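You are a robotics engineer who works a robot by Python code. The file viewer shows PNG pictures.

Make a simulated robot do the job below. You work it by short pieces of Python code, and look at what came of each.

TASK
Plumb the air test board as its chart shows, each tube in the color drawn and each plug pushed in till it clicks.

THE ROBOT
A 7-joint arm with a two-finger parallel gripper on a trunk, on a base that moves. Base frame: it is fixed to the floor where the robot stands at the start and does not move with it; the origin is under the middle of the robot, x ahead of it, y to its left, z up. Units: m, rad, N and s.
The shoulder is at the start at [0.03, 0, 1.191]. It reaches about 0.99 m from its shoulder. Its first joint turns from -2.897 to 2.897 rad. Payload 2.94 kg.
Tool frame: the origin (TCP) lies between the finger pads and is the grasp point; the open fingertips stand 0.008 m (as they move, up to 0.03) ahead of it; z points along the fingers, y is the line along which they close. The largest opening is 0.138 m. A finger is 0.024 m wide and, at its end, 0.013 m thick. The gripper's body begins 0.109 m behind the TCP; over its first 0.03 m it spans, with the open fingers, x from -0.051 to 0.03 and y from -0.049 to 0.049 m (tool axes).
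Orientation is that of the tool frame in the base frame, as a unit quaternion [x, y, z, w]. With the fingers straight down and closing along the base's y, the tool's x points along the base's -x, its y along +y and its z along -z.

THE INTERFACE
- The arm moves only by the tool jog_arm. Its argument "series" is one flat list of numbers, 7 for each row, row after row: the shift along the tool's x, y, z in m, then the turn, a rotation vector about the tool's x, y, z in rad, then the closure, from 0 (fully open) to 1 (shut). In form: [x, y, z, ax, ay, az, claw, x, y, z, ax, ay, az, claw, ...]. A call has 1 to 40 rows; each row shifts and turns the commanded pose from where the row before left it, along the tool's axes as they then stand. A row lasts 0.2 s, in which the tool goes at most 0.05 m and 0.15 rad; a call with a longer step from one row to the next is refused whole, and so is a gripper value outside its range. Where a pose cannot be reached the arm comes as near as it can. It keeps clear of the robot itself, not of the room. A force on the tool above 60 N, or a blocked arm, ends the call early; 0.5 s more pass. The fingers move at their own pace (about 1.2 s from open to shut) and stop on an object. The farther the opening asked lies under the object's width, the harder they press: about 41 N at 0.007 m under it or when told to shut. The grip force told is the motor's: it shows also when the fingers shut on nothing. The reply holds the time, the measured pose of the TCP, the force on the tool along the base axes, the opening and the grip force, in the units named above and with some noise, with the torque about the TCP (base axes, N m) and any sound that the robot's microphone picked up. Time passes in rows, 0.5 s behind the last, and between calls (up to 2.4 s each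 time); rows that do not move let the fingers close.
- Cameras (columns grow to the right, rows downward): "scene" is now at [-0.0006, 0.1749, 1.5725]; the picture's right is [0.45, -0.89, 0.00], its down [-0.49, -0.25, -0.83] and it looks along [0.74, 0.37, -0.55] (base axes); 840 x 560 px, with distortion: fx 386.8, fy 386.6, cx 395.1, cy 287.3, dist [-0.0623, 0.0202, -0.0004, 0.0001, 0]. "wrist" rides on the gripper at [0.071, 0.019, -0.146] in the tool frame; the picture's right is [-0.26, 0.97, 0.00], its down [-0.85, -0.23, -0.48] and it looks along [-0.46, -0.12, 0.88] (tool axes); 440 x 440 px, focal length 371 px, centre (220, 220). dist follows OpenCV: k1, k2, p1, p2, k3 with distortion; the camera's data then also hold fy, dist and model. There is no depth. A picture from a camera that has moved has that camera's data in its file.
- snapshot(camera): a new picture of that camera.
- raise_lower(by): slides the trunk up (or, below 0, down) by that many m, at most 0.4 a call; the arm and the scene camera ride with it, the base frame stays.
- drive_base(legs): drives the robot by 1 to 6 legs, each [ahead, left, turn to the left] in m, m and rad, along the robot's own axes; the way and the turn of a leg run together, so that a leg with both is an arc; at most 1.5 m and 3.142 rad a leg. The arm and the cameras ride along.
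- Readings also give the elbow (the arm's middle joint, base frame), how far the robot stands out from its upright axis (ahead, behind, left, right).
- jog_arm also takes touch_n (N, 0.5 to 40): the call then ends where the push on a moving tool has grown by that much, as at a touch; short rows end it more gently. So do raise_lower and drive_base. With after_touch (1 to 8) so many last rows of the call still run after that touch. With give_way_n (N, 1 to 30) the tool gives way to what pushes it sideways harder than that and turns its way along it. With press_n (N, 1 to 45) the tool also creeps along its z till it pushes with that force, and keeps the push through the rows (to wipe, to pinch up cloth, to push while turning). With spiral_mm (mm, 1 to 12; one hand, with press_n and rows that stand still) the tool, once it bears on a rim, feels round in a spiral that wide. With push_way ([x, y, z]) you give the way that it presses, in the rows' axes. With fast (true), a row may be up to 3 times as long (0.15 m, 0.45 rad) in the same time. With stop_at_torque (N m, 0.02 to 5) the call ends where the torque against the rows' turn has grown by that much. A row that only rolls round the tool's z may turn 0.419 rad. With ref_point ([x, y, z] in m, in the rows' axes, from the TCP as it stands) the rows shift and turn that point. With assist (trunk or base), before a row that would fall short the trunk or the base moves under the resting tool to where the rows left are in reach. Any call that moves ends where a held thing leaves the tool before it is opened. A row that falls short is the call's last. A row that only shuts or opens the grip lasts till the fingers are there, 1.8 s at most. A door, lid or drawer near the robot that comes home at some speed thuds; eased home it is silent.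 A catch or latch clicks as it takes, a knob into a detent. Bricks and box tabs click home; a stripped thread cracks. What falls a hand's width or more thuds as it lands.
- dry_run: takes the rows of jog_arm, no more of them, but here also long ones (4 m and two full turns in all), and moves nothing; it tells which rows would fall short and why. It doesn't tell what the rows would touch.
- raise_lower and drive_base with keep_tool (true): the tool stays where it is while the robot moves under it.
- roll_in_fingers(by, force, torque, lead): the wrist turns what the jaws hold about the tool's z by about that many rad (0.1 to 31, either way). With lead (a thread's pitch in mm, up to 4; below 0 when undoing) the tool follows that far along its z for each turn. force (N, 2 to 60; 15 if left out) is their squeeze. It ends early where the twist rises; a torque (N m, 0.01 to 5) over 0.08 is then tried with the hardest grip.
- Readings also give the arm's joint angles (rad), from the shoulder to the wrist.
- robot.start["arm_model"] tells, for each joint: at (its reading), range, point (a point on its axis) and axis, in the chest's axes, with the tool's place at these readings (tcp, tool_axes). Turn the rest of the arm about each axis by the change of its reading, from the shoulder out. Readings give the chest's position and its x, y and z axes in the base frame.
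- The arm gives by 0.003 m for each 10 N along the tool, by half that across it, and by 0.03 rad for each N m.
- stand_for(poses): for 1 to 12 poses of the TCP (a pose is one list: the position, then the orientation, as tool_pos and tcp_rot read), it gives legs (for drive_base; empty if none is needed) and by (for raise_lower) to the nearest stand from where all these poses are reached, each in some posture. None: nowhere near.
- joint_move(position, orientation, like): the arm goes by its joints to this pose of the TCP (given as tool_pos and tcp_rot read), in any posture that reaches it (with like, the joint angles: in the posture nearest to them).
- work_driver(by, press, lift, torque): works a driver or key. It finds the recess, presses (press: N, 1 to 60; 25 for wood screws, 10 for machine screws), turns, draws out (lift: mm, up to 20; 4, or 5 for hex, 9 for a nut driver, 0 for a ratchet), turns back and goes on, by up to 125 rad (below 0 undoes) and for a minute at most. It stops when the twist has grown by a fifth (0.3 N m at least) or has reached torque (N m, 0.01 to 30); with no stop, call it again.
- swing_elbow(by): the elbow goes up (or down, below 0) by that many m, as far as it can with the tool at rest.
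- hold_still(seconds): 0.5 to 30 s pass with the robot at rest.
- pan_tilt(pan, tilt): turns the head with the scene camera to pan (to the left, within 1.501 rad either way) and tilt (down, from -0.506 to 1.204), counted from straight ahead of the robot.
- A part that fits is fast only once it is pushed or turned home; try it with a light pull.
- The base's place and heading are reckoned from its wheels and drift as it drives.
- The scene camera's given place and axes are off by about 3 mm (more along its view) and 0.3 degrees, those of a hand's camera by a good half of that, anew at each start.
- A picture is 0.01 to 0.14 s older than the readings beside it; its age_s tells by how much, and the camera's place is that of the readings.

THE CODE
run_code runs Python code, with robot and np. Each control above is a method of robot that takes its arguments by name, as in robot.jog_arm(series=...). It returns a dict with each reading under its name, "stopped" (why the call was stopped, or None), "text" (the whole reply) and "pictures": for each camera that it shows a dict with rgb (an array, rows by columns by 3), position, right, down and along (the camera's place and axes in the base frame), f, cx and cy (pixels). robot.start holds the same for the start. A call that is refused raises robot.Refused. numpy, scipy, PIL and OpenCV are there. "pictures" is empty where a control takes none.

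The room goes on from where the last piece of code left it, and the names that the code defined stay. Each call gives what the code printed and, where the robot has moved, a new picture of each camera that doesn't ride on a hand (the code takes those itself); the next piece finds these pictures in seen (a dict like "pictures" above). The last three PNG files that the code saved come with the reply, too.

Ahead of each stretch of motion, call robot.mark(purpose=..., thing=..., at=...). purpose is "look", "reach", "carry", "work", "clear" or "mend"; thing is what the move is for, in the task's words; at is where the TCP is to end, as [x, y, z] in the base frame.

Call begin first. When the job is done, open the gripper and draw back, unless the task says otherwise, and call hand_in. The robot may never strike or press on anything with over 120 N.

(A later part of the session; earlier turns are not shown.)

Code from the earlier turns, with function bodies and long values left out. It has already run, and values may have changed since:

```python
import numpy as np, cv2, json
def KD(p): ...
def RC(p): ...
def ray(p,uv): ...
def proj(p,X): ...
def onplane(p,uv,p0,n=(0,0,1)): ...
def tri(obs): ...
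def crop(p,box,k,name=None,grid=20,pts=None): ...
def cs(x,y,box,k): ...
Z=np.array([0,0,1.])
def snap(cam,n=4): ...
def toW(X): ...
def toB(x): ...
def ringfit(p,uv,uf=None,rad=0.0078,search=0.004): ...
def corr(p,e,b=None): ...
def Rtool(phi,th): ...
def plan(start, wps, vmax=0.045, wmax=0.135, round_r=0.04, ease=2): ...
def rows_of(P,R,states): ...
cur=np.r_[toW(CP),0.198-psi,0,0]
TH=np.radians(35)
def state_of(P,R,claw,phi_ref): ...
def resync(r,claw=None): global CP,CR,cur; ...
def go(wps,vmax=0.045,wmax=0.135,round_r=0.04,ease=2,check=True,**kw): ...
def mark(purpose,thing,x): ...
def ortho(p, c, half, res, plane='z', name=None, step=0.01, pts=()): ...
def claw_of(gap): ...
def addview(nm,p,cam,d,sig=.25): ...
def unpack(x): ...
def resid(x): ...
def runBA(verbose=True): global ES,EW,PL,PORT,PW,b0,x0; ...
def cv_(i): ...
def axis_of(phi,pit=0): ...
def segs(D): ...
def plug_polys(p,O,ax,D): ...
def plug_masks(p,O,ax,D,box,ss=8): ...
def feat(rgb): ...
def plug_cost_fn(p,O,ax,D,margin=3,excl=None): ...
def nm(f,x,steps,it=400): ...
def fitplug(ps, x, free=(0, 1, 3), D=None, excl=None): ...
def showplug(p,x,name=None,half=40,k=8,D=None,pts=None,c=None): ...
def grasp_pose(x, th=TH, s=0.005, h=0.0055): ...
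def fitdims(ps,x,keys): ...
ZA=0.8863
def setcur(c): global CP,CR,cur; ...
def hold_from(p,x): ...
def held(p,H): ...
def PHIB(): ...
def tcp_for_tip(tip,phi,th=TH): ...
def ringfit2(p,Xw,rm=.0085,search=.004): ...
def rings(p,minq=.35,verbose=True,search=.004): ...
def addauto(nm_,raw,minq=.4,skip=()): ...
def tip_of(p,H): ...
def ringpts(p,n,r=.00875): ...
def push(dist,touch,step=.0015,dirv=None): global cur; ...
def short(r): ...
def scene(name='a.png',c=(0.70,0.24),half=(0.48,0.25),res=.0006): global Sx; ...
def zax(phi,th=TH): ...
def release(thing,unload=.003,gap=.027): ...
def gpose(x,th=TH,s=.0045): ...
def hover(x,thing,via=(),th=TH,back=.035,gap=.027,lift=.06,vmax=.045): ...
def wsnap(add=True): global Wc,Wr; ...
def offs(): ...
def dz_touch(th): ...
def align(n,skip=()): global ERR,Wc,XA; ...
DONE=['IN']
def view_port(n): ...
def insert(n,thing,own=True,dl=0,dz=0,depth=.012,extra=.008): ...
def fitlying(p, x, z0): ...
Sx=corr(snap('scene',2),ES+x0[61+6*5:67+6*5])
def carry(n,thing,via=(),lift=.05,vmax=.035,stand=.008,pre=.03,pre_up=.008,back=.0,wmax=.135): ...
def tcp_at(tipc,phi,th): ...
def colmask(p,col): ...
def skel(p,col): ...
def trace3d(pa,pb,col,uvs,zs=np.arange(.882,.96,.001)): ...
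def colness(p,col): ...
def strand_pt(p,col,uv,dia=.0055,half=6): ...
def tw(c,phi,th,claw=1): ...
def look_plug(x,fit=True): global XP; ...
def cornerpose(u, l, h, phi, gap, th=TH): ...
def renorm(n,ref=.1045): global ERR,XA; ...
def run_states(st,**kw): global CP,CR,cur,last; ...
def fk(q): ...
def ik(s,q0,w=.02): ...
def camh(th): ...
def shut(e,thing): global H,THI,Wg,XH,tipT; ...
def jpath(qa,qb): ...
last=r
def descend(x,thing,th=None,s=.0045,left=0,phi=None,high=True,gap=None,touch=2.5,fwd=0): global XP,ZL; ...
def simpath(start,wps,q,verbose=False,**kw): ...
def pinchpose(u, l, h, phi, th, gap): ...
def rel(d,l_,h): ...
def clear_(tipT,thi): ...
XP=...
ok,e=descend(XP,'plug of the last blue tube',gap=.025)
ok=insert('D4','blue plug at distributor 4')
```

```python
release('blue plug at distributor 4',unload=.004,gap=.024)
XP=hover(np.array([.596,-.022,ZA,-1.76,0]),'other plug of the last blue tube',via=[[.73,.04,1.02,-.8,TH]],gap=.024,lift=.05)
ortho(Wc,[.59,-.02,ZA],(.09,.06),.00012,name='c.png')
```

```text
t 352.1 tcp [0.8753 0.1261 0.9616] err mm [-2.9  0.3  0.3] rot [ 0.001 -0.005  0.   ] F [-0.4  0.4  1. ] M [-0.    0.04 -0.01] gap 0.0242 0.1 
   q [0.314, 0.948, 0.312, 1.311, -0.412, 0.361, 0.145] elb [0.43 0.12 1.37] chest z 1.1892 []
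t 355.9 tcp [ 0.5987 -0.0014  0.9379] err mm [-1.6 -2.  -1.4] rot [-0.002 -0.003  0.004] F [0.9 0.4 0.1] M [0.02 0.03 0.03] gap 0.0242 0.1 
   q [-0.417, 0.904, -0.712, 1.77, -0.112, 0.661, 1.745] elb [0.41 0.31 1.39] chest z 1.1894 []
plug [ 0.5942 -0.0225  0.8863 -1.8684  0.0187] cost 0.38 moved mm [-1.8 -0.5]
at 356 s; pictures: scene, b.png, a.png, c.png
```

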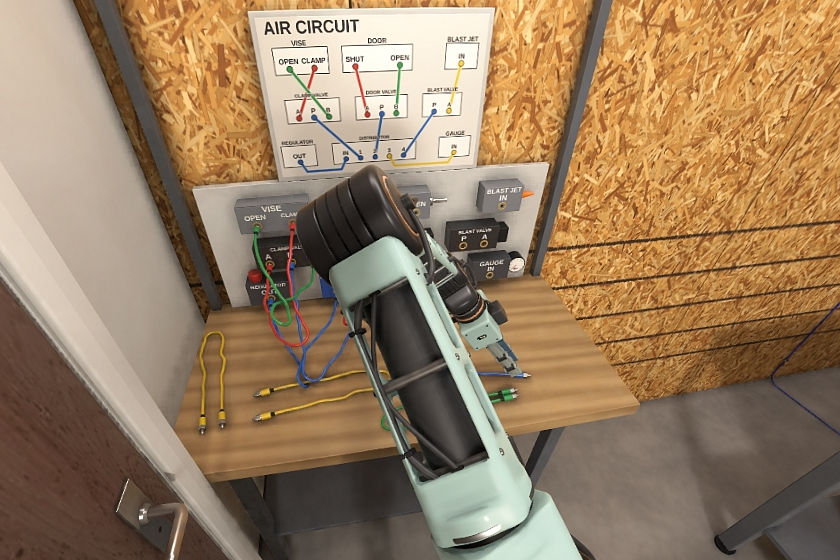

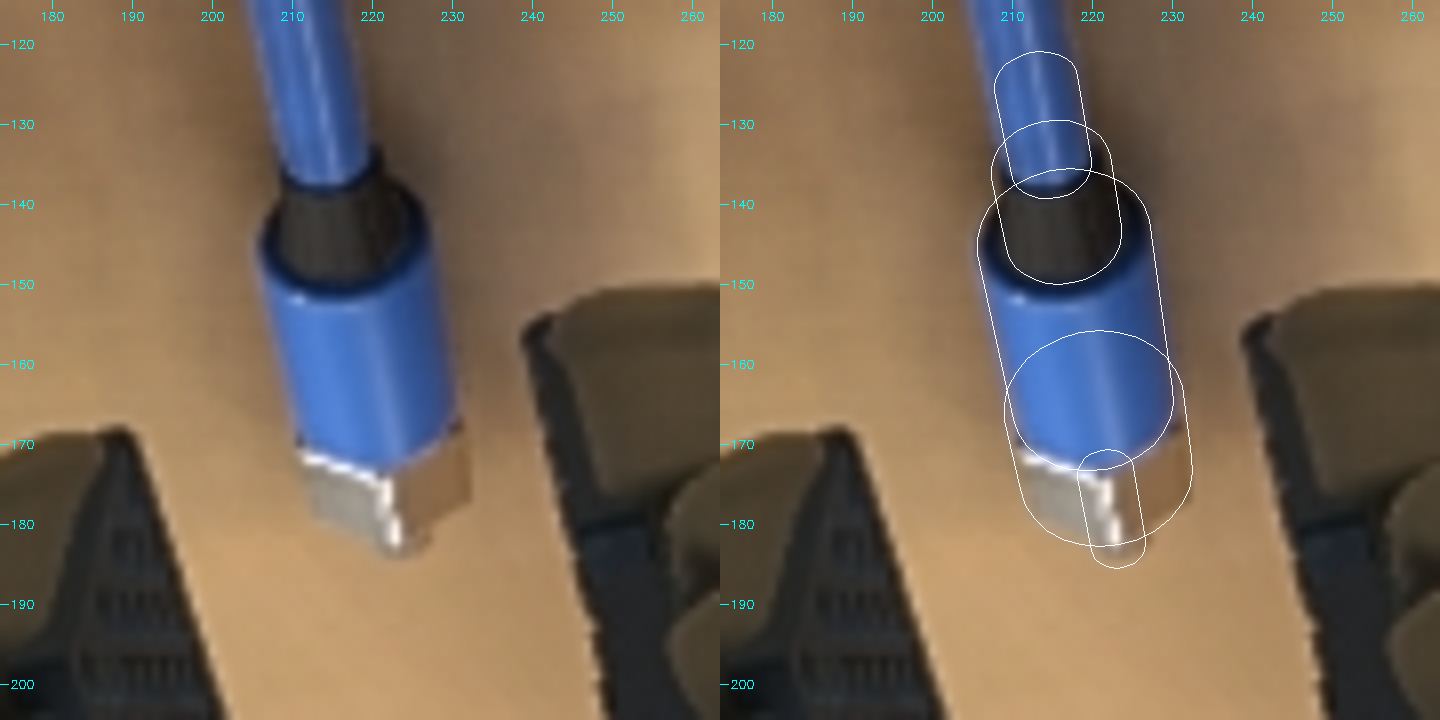

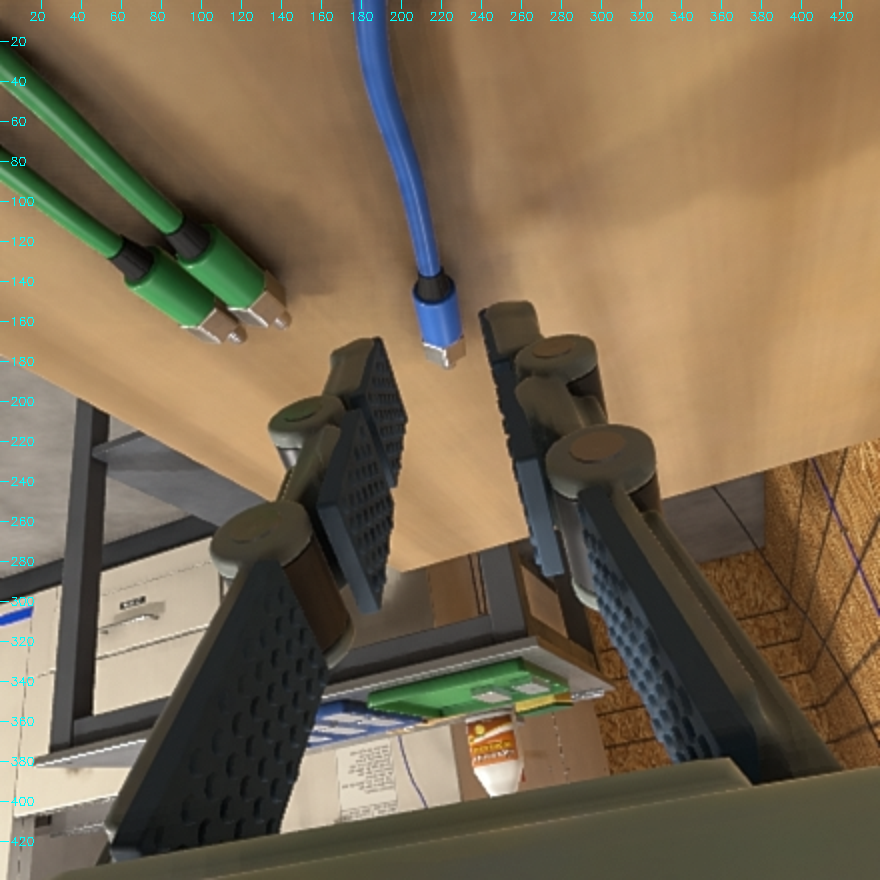

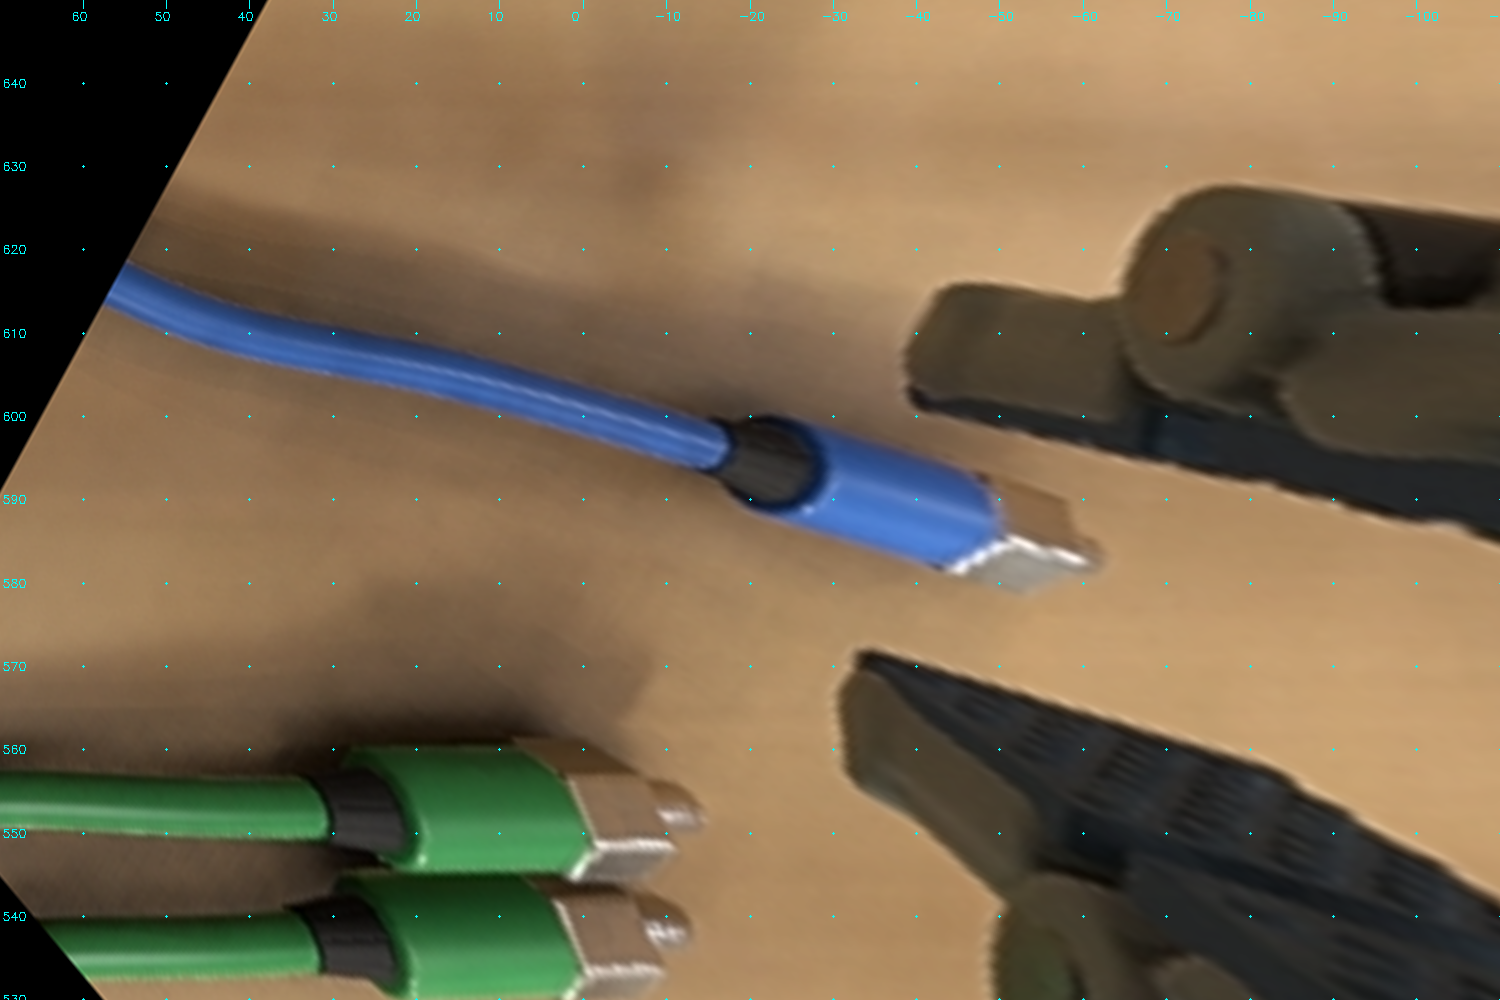

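```python
ok,e=descend(XP,'other plug of the last blue tube',gap=.024)
if ok and shut(e,'other plug of the last blue tube'):
    carry('BP','blue tube to blast valve P',via=[[.665,-.10,.97,-1.15],[.77,-.03,1.05,-.35]],lift=.035,vmax=.03)
    scene('s.png')
```

```text
t 358.9 tcp [ 0.5946 -0.0174  0.9114] err mm [-2.1  0.4  4.3] rot [0.001 0.004 0.001] F [-0.9 -0.   0.7] M [-0.02 -0.02 -0.01] gap 0.0242 0.1 
   q [-0.351, 0.988, -0.695, 1.698, -0.058, 0.702, 1.784] elb [0.43 0.3  1.37] chest z 1.1894 ['stopped in row 12: the force on the tool changed by as much as was asked; the commanded pose now lies on the r']
   touch True plug axis z by touch 0.8869
   plug [ 0.5946 -0.0247  0.8865 -1.8694  0.0402] cost 0.56 want shift (along,left) mm [4.1 2.2] yaw diff -0.001
t 359.9 tcp [ 0.5955 -0.0227  0.9109] err mm [-1.6 -2.7 -2.2] rot [0.001 0.004 0.001] F [ 0.9 -1.9  0. ] M [-0.03 -0.    0.02] gap 0.0123 41.0 
   q [-0.344, 0.988, -0.695, 1.695, -0.058, 0.7, 1.777] elb [0.44 0.29 1.36] chest z 1.1894 ['mean force: [0.35, -0.24, 0.44]']
   z by camera 0.8849, by touch 0.8865
   held [ 0.5925 -0.0231  0.8849 -1.8684  0.0402] cost 0.76 free pitch 0.193 tip in tool [-0.0182 -0.0026  0.0427]
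t 364.2 tcp [0.8548 0.0128 1.0666] err mm [-1.3 -2.7 -1.2] rot [ 0.007 -0.001  0.001] F [ 0.1 -0.7  0.6] M [-0.02 -0.02 -0.02] gap 0.0123 40.8 
   q [0.599, 0.85, 0.503, 1.223, -0.319, 0.599, -0.136] elb [0.37 0.06 1.4 ] chest z 1.1894 []
   ring BP d(l,z) mm [ 0.5 -0. ] q 0.31 r 8.74 w 4.39
   ring BA d(l,z) mm [ 0.5 -0.3] q 0.69 r 8.79 w 4.50
   ring GI d(l,z) mm [ 0.8 -0.2] q 0.99 r 8.74 w 4.71
rms 0.32 ew [-0.0011  0.0004  0.0022 -0.0005  0.003  -0.0003] 
plane [ 0.9042  0.0164 -0.0009] [0.0008 0.0015 0.0018] rows [0.9345 1.0397 1.1446] [0.0014 0.0014 0.0013]
   own ring d(l,z) [-0.   0.1] q 0.31 r 8.74
   port-tip (ahead,left,up) mm [10.9  1.1 -1. ] yaw,pitch [-0.004  0.001] | refit in hand d [ 0.   0.1 -0.7] 0.034 cost 0.66
at 365 s; pictures: scene, b.png, a.png, s.png
```

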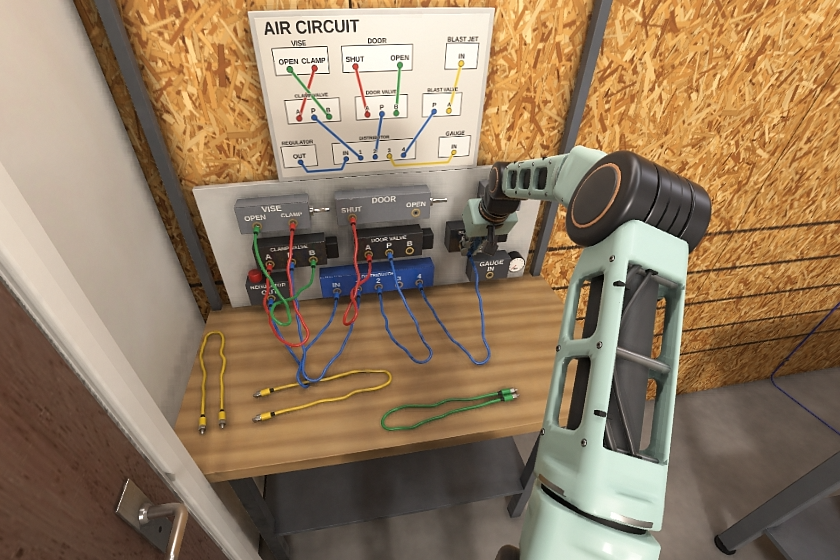

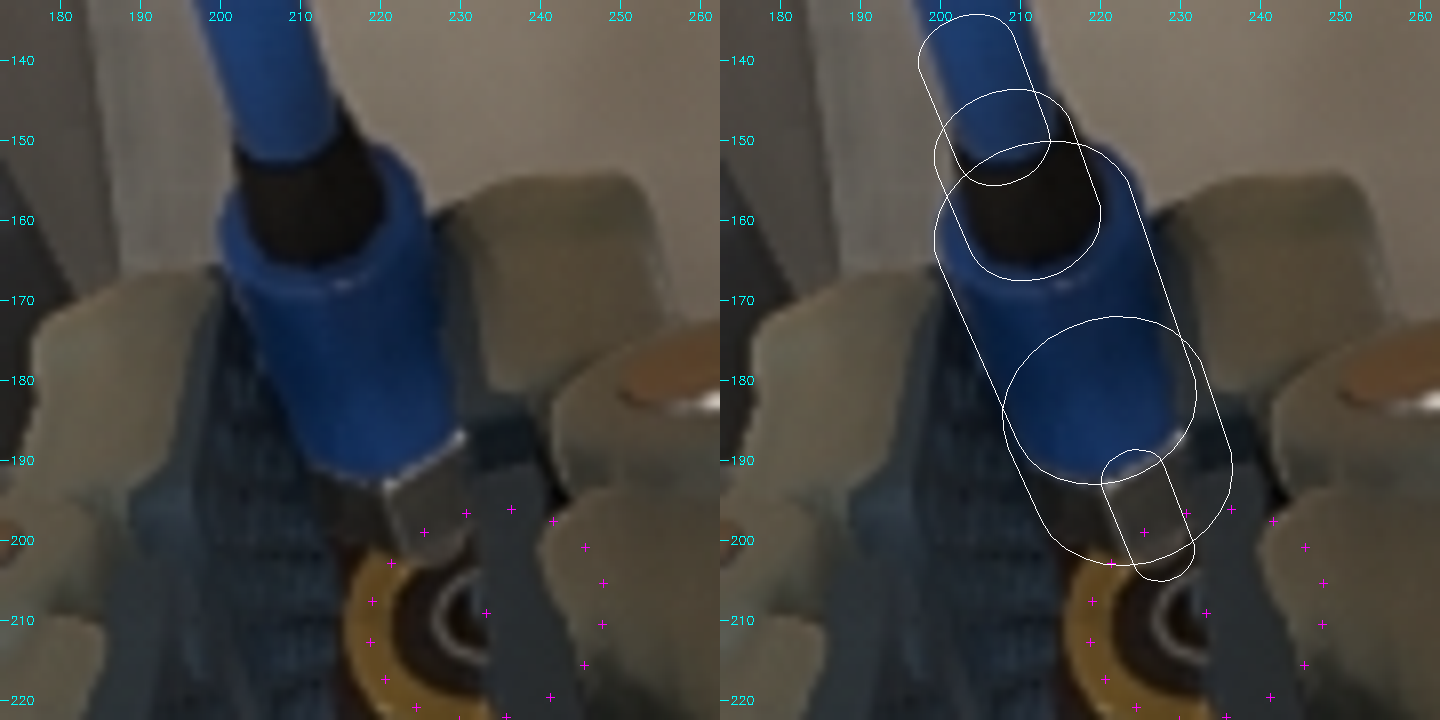

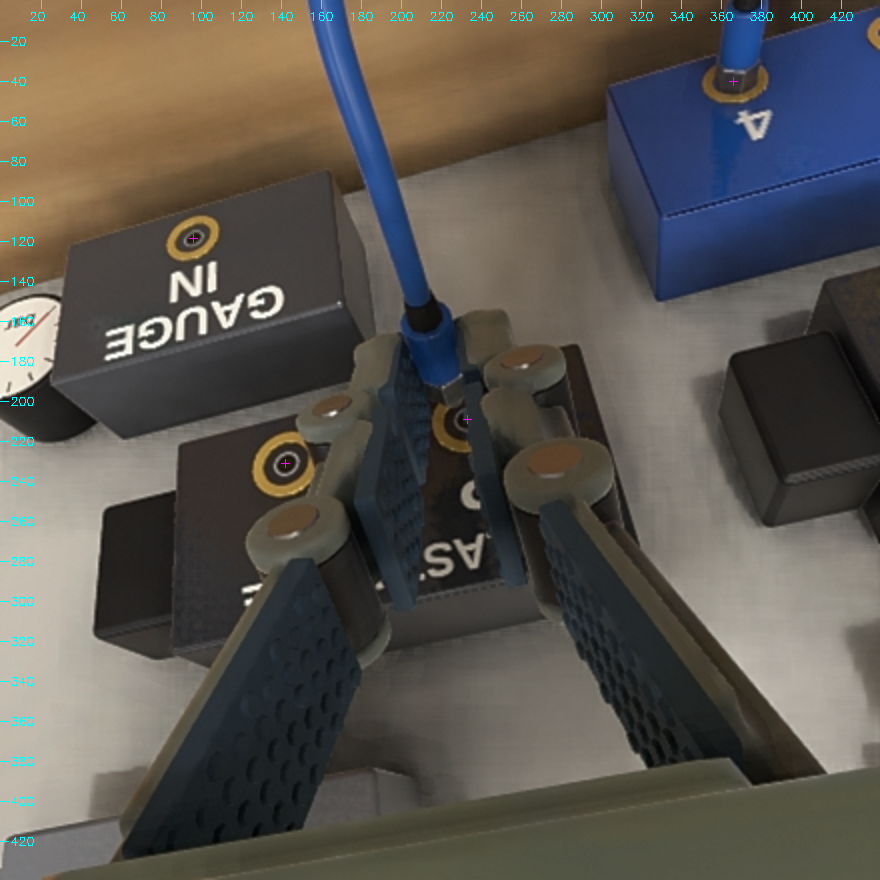

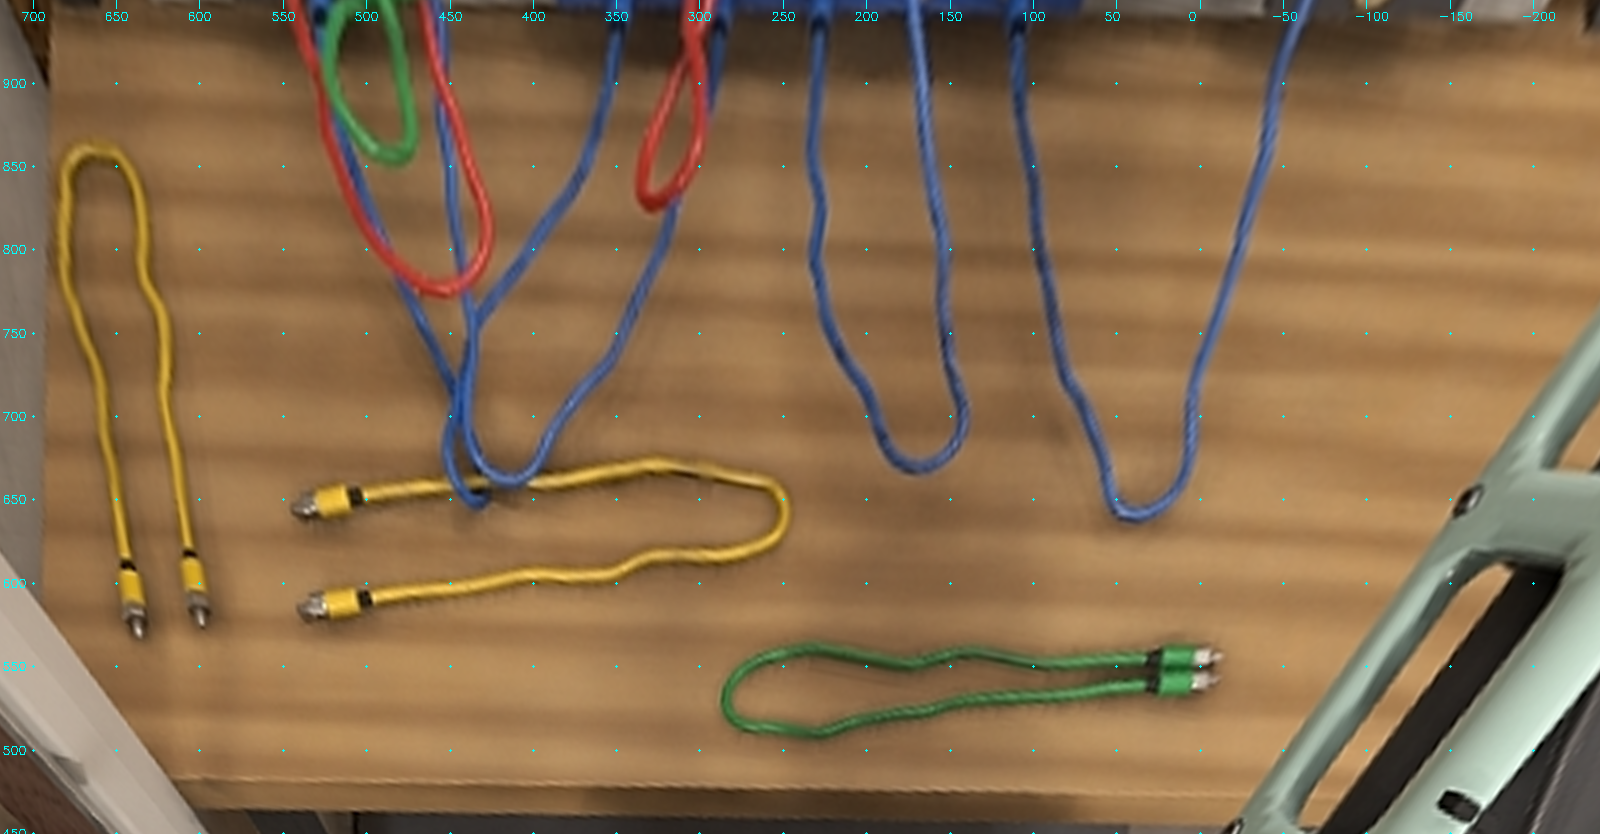

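```python
S_full=Sx
ok=insert('BP','blue plug at blast valve P');print(ok,DONE)
scene('s.png',c=(.64,.52),half=(.2,.13),res=.00027)
```

```text
correcting (left,up) mm [ 1.1 -1.6]
t 367.1 tcp [0.8704 0.0134 1.0638] err mm [-2.6 -3.  -2.4] rot [ 0.006  0.006 -0.   ] F [-2.6  0.4 -0.4] M [0.04 0.06 0.04] gap 0.0123 40.2 
   q [0.564, 0.897, 0.492, 1.133, -0.323, 0.642, -0.136] elb [0.39 0.06 1.39] chest z 1.1894 []
   depth mm 4.6
t 369.1 tcp [0.877  0.0126 1.0652] err mm [-10.   -3.5  -1. ] rot [0.007 0.021 0.002] F [-15.1   1.6  -0.8] M [0.07 0.36 0.09] gap 0.0123 41.0 
   q [0.539, 0.934, 0.485, 1.052, -0.325, 0.695, -0.143] elb [0.4  0.07 1.38] chest z 1.1894 ['heard: snap']
   depth mm 11.3
t 370.2 tcp [0.8762 0.0135 1.0643] err mm [ 2.4 -2.8 -1.9] rot [-0.001 -0.01  -0.004] F [ 8.9 -1.8 -1.8] M [-0.05 -0.14 -0.02] gap 0.0123 40.8 
   q [0.555, 0.901, 0.485, 1.127, -0.323, 0.623, -0.134] elb [0.39 0.06 1.39] chest z 1.189 ['mean force: [8.92, -0.53, -1.88]']
   pull 8.6 N, came back 0.8 mm
True ['IN', 'RO', 'CP', 'D1', 'CA', 'VC', 'CB', 'VO', 'D2', 'DP', 'DA', 'DS', 'D4', 'BP']
at 370 s; pictures: scene, b.png, s.png
```

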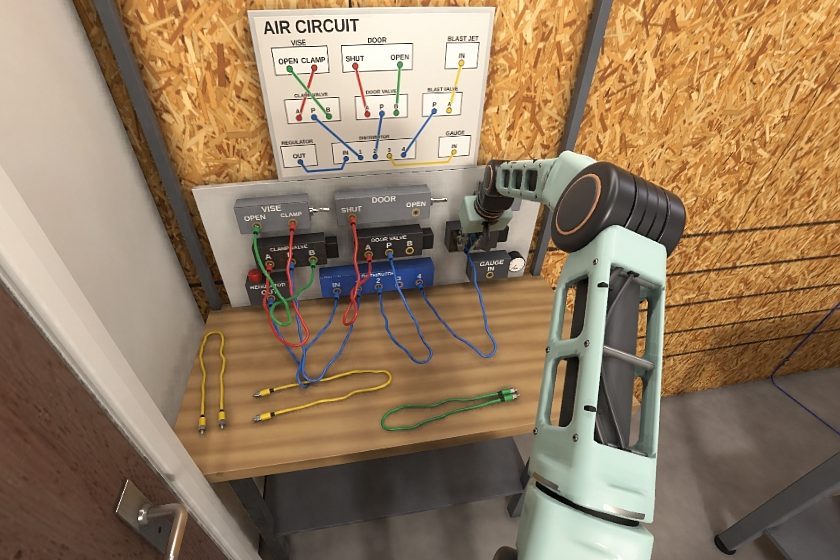

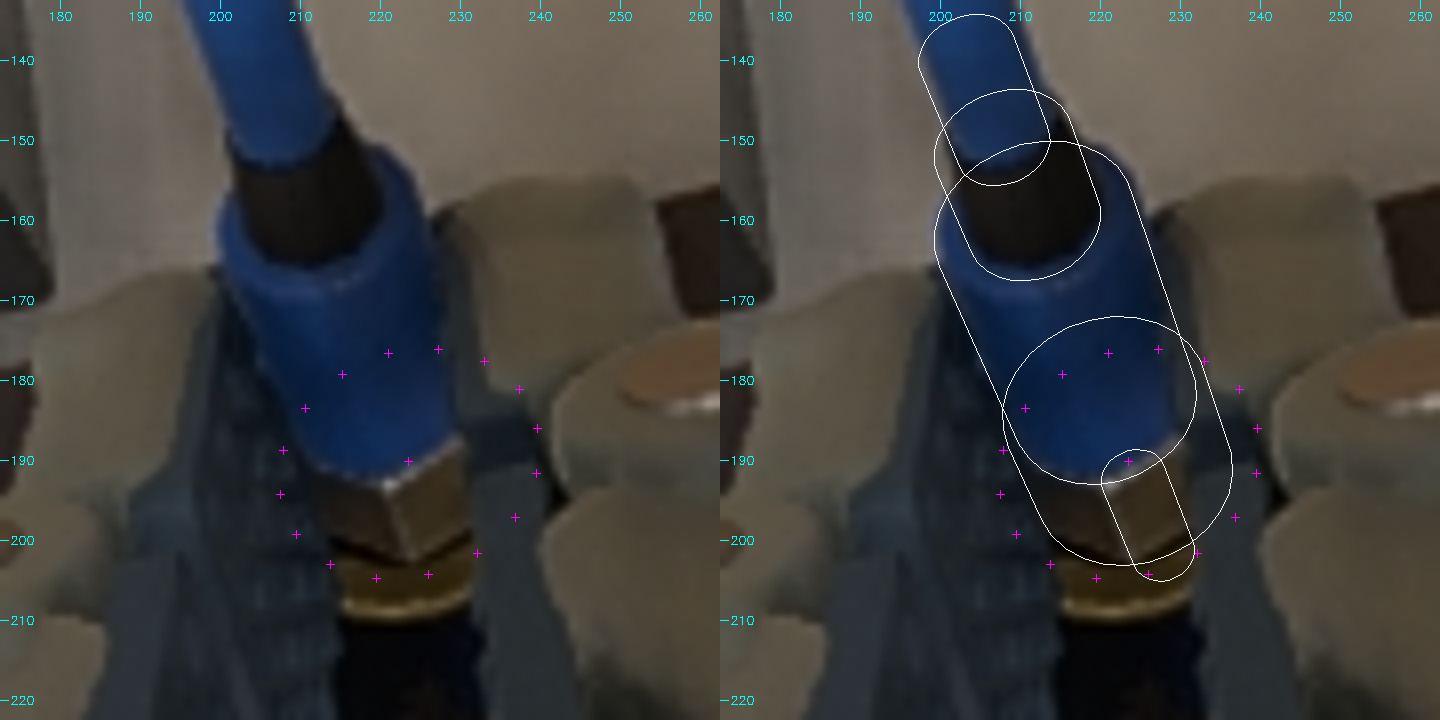

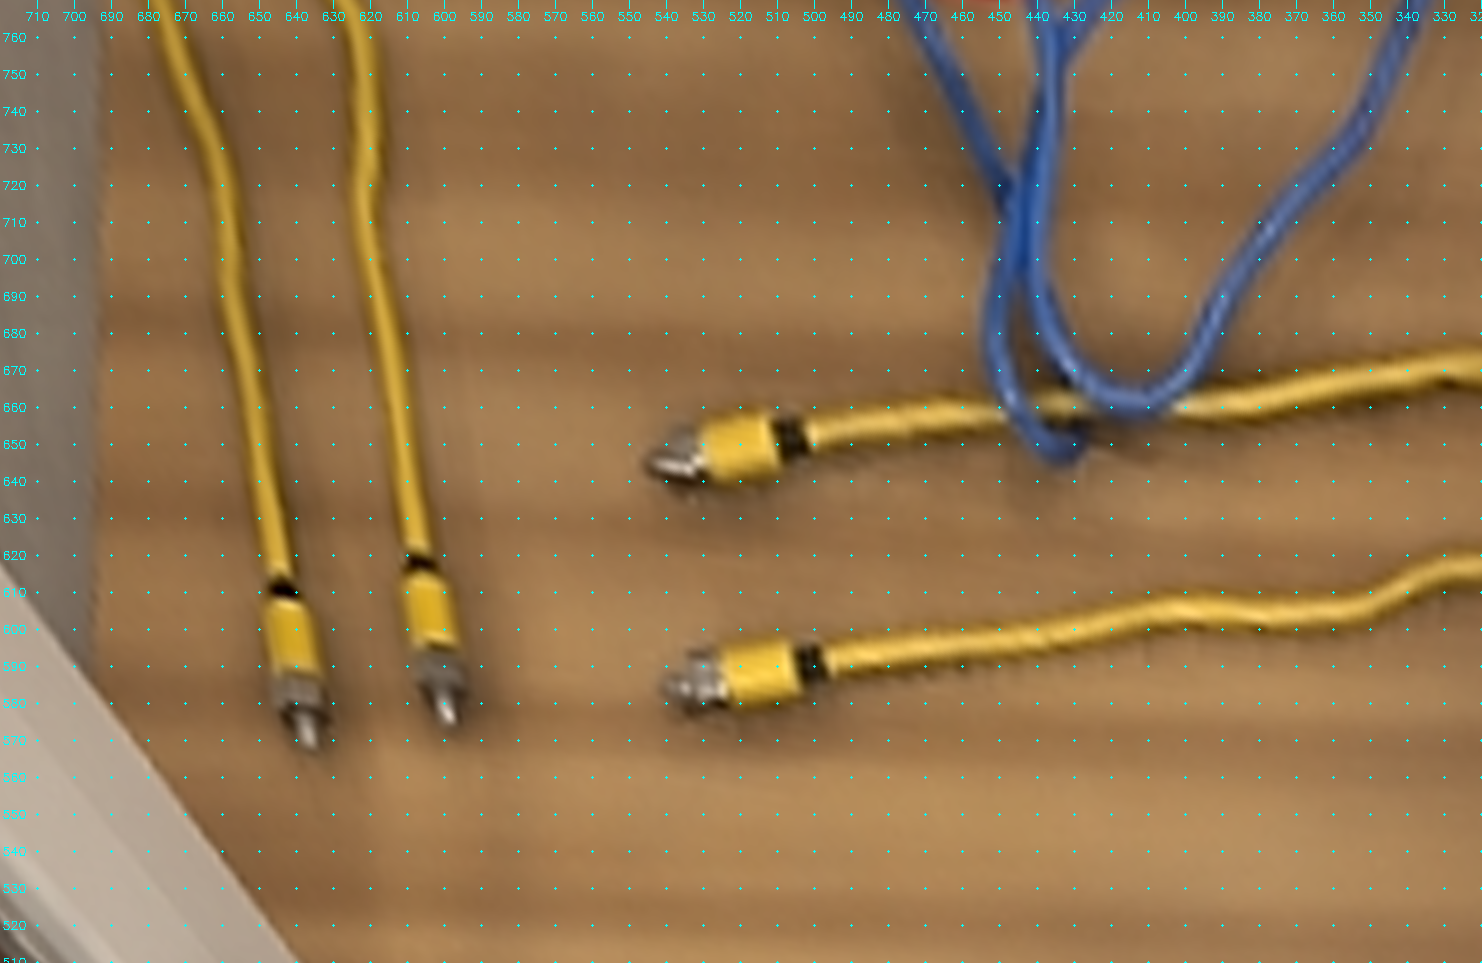

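```python
xY=np.array([.589,.505,ZA,1.70,0]);G=gpose(xY)
q=simpath(cur,[np.r_[.80,.02,1.13,0,TH,0],np.r_[.64,.20,1.10,.8,TH,0],np.r_[G+Z*.06,1.7,TH,0],np.r_[G,1.7,TH,0]],np.array(last['joint angles']));print(q.round(2),fk(q)[2][3:].round(3))
release('blue plug at blast valve P',unload=.004,gap=.024)
XP=hover(xY,'yellow plug',via=[[.64,.20,1.10,.8,TH]],gap=.025,lift=.06)
ortho(Wc,[.61,.52,ZA],(.09,.06),.00012,name='c.png')
```

```text
rows 19 worst err 0.000 qmin [ 0.41  0.58  0.49  1.18 -0.5   0.51 -1.13] qmax [ 1.24  1.14  1.24  2.02 -0.16  0.62 -0.13]
[ 0.41  1.14  0.99  1.77 -0.5   0.55 -1.13] [[0.445 0.101 1.324]
 [0.519 0.175 1.27 ]
 [0.609 0.347 1.133]
 [0.604 0.387 1.076]]
t 370.8 tcp [0.8752 0.0139 1.0645] err mm [-2.6 -2.5 -1.7] rot [ 0.002 -0.002 -0.003] F [ 0.7 -0.2 -0.4] M [0.02 0.01 0.  ] gap 0.024 0.0 
   q [0.553, 0.906, 0.483, 1.117, -0.323, 0.639, -0.134] elb [0.39 0.06 1.39] chest z 1.1889 []
t 374.8 tcp [0.5881 0.479  0.938 ] err mm [-3.9 -3.3 -1.3] rot [-0.     0.     0.003] F [0.  0.  0.3] M [-0.03 -0.    0.01] gap 0.024 0.1 
   q [0.49, 1.086, 1.037, 1.812, -0.466, 0.593, -1.154] elb [0.43 0.08 1.34] chest z 1.1888 []
plug [ 0.5907  0.507   0.8864  1.7434 -0.0043] cost 0.33 moved mm [1.7 2. ]
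at 375 s; pictures: scene, b.png, a.png, c.png
```

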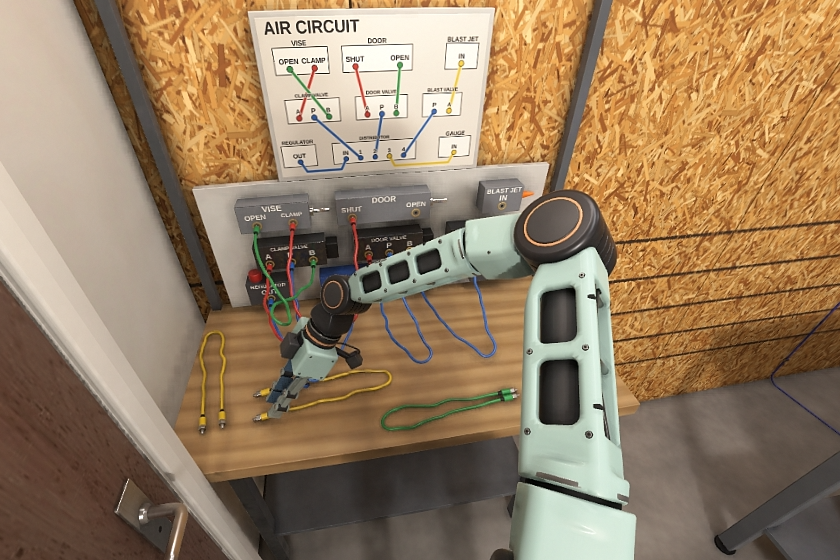

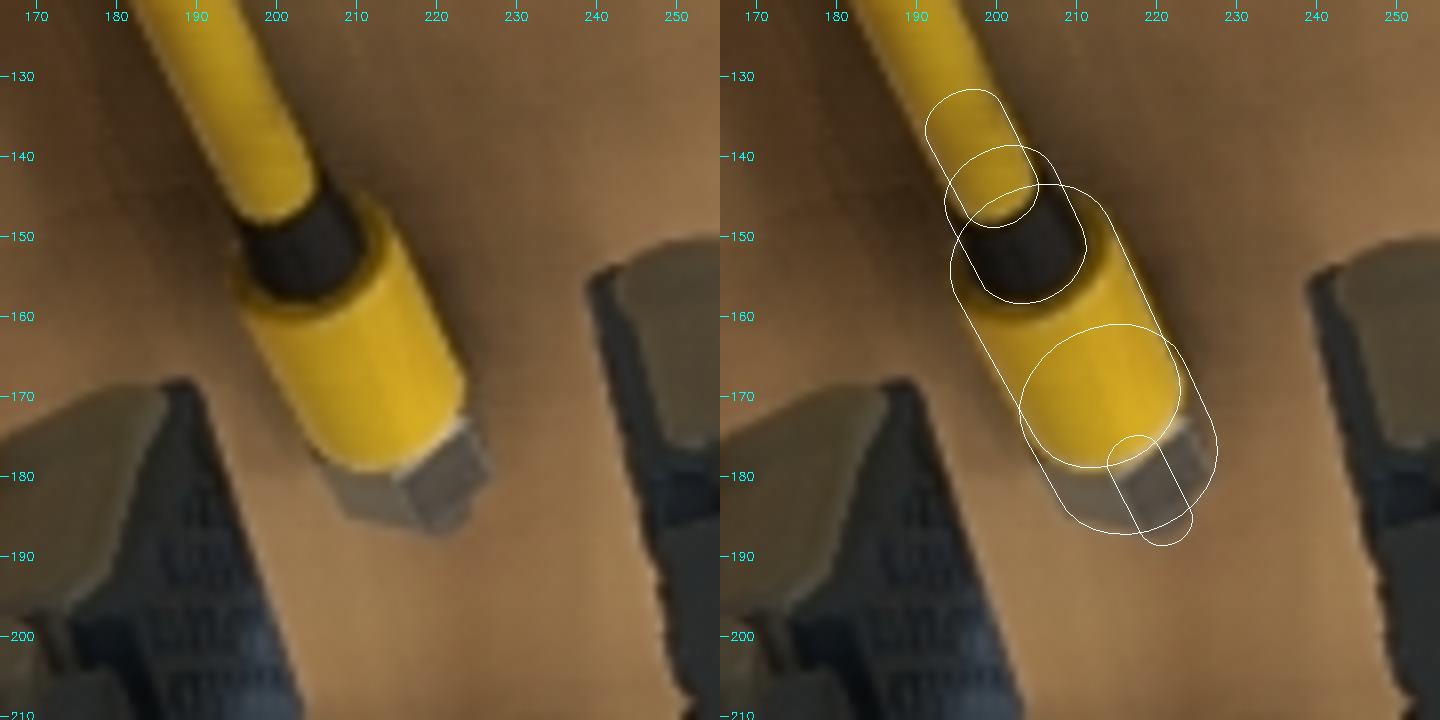

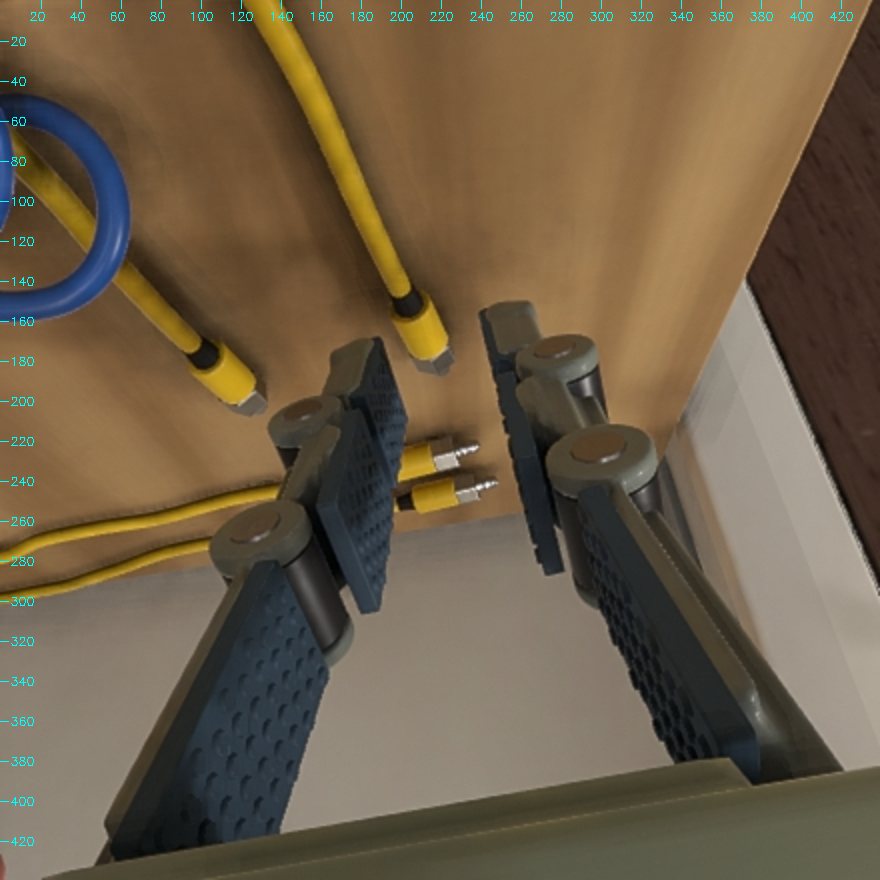

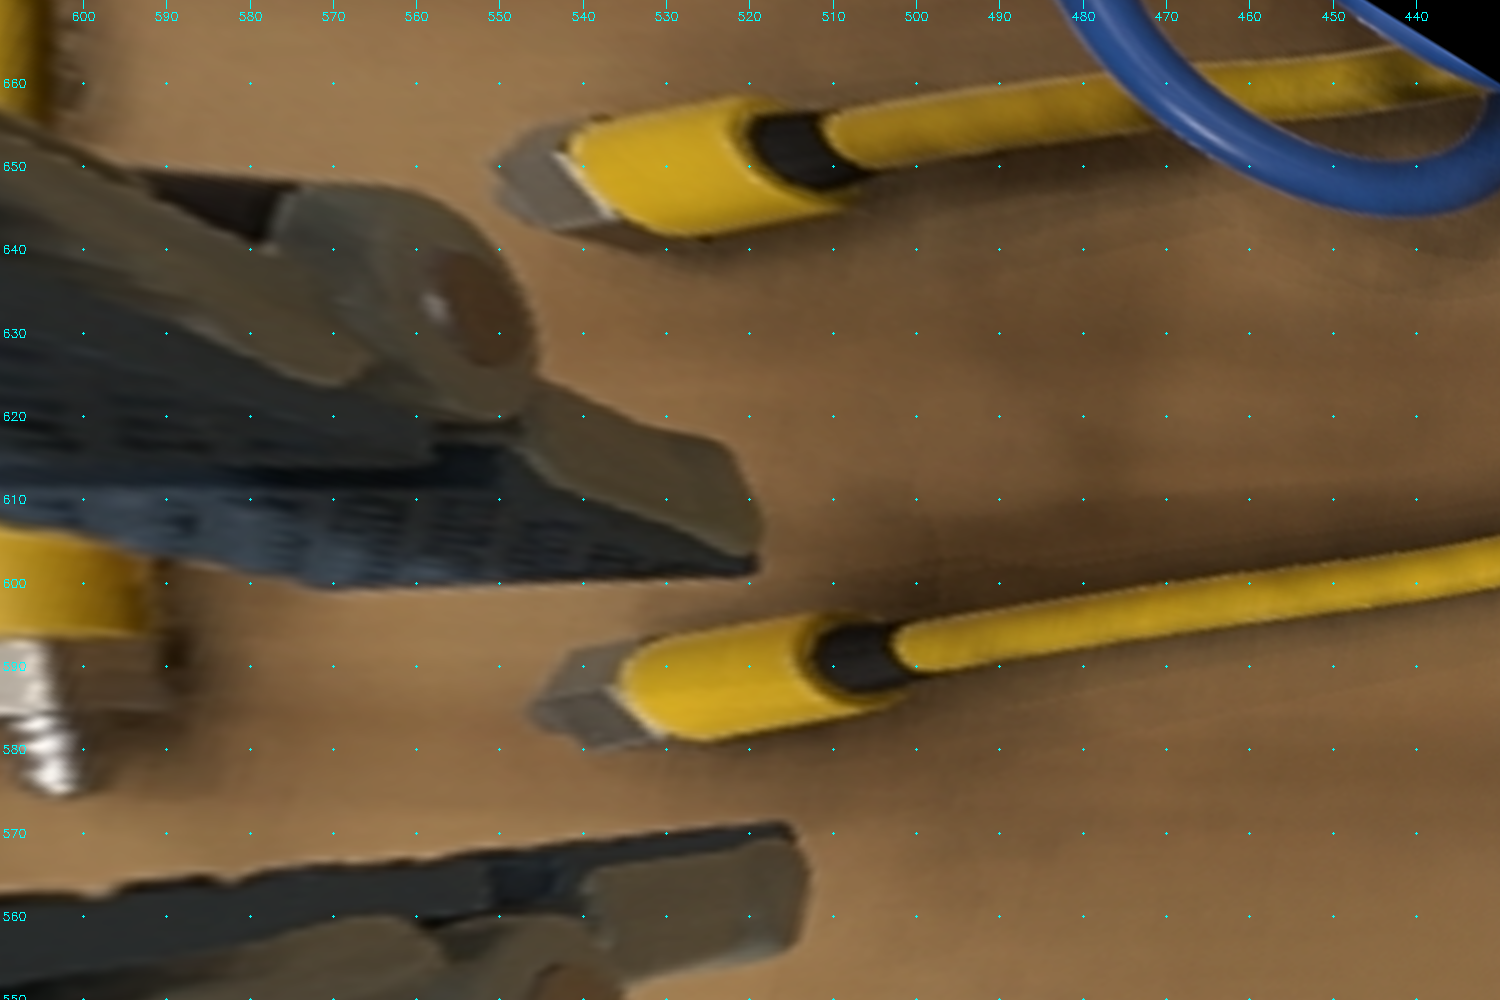

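```python
ok,e=descend(XP,'yellow plug',gap=.025)
if ok and shut(e,'yellow plug'):
    mark('carry','yellow tube to distributor 3',[.85,.18,.96])
    wps=[np.r_[cur[:3]+[0,-.01,.05],cur[3:]],np.r_[.595,.30,1.08,1.3,TH,1],np.r_[.61,.10,1.15,.6,TH,1],np.r_[.625,-.03,1.17,.1,TH,1]]
    simpath(cur,wps,np.array(last['joint angles']))
    go(wps,vmax=.03,ease=3,round_r=.05)
    scene('s.png')
```

```text
t 377.7 tcp [0.59   0.505  0.9108] err mm [-5.1 -2.4  3.8] rot [-0.     0.001  0.005] F [0.8 0.  0.3] M [-0.   -0.02 -0.03] gap 0.024 0.1 
   q [0.401, 1.157, 1.0, 1.733, -0.49, 0.599, -1.176] elb [0.45 0.1  1.32] chest z 1.1887 ['stopped in row 12: the force on the tool changed by as much as was asked; the commanded pose now lies on the r']
   touch True plug axis z by touch 0.8863
   plug [0.5902 0.5067 0.8864 1.7472 0.0125] cost 0.37 want shift (along,left) mm [-1.2 -0.5] yaw diff 0.004
t 378.7 tcp [0.59   0.505  0.9108] err mm [-3.9 -3.3 -1.6] rot [-0.     0.001  0.005] F [-0.4  0.2 -0.3] M [ 0.03  0.03 -0.04] gap 0.0124 40.8 
   q [0.401, 1.157, 1.0, 1.733, -0.49, 0.597, -1.176] elb [0.45 0.1  1.32] chest z 1.1888 []
   z by camera 0.8860, by touch 0.8864
   held [0.5908 0.5074 0.886  1.7434 0.    ] cost 0.64 free pitch 0.020 tip in tool [-0.0189 -0.0015  0.0436]
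 rows 17 worst err 0.000 qmin [ 0.41  0.42  1.02  1.73 -0.48  0.58 -1.17] qmax [ 1.64  1.14  1.4   2.02 -0.05  0.7  -0.62]
t 384.0 tcp [ 0.6239 -0.0345  1.1684] err mm [-1.1 -4.5 -1.6] rot [ 0.002 -0.001  0.009] F [-0.6  0.7 -0.1] M [ 0.04 -0.03  0.02] gap 0.0124 40.9 
   q [1.59, 0.426, 1.173, 1.876, -0.045, 0.59, -0.642] elb [0.16 0.05 1.51] chest z 1.1891 []
at 385 s; pictures: scene, a.png, c.png, s.png
```

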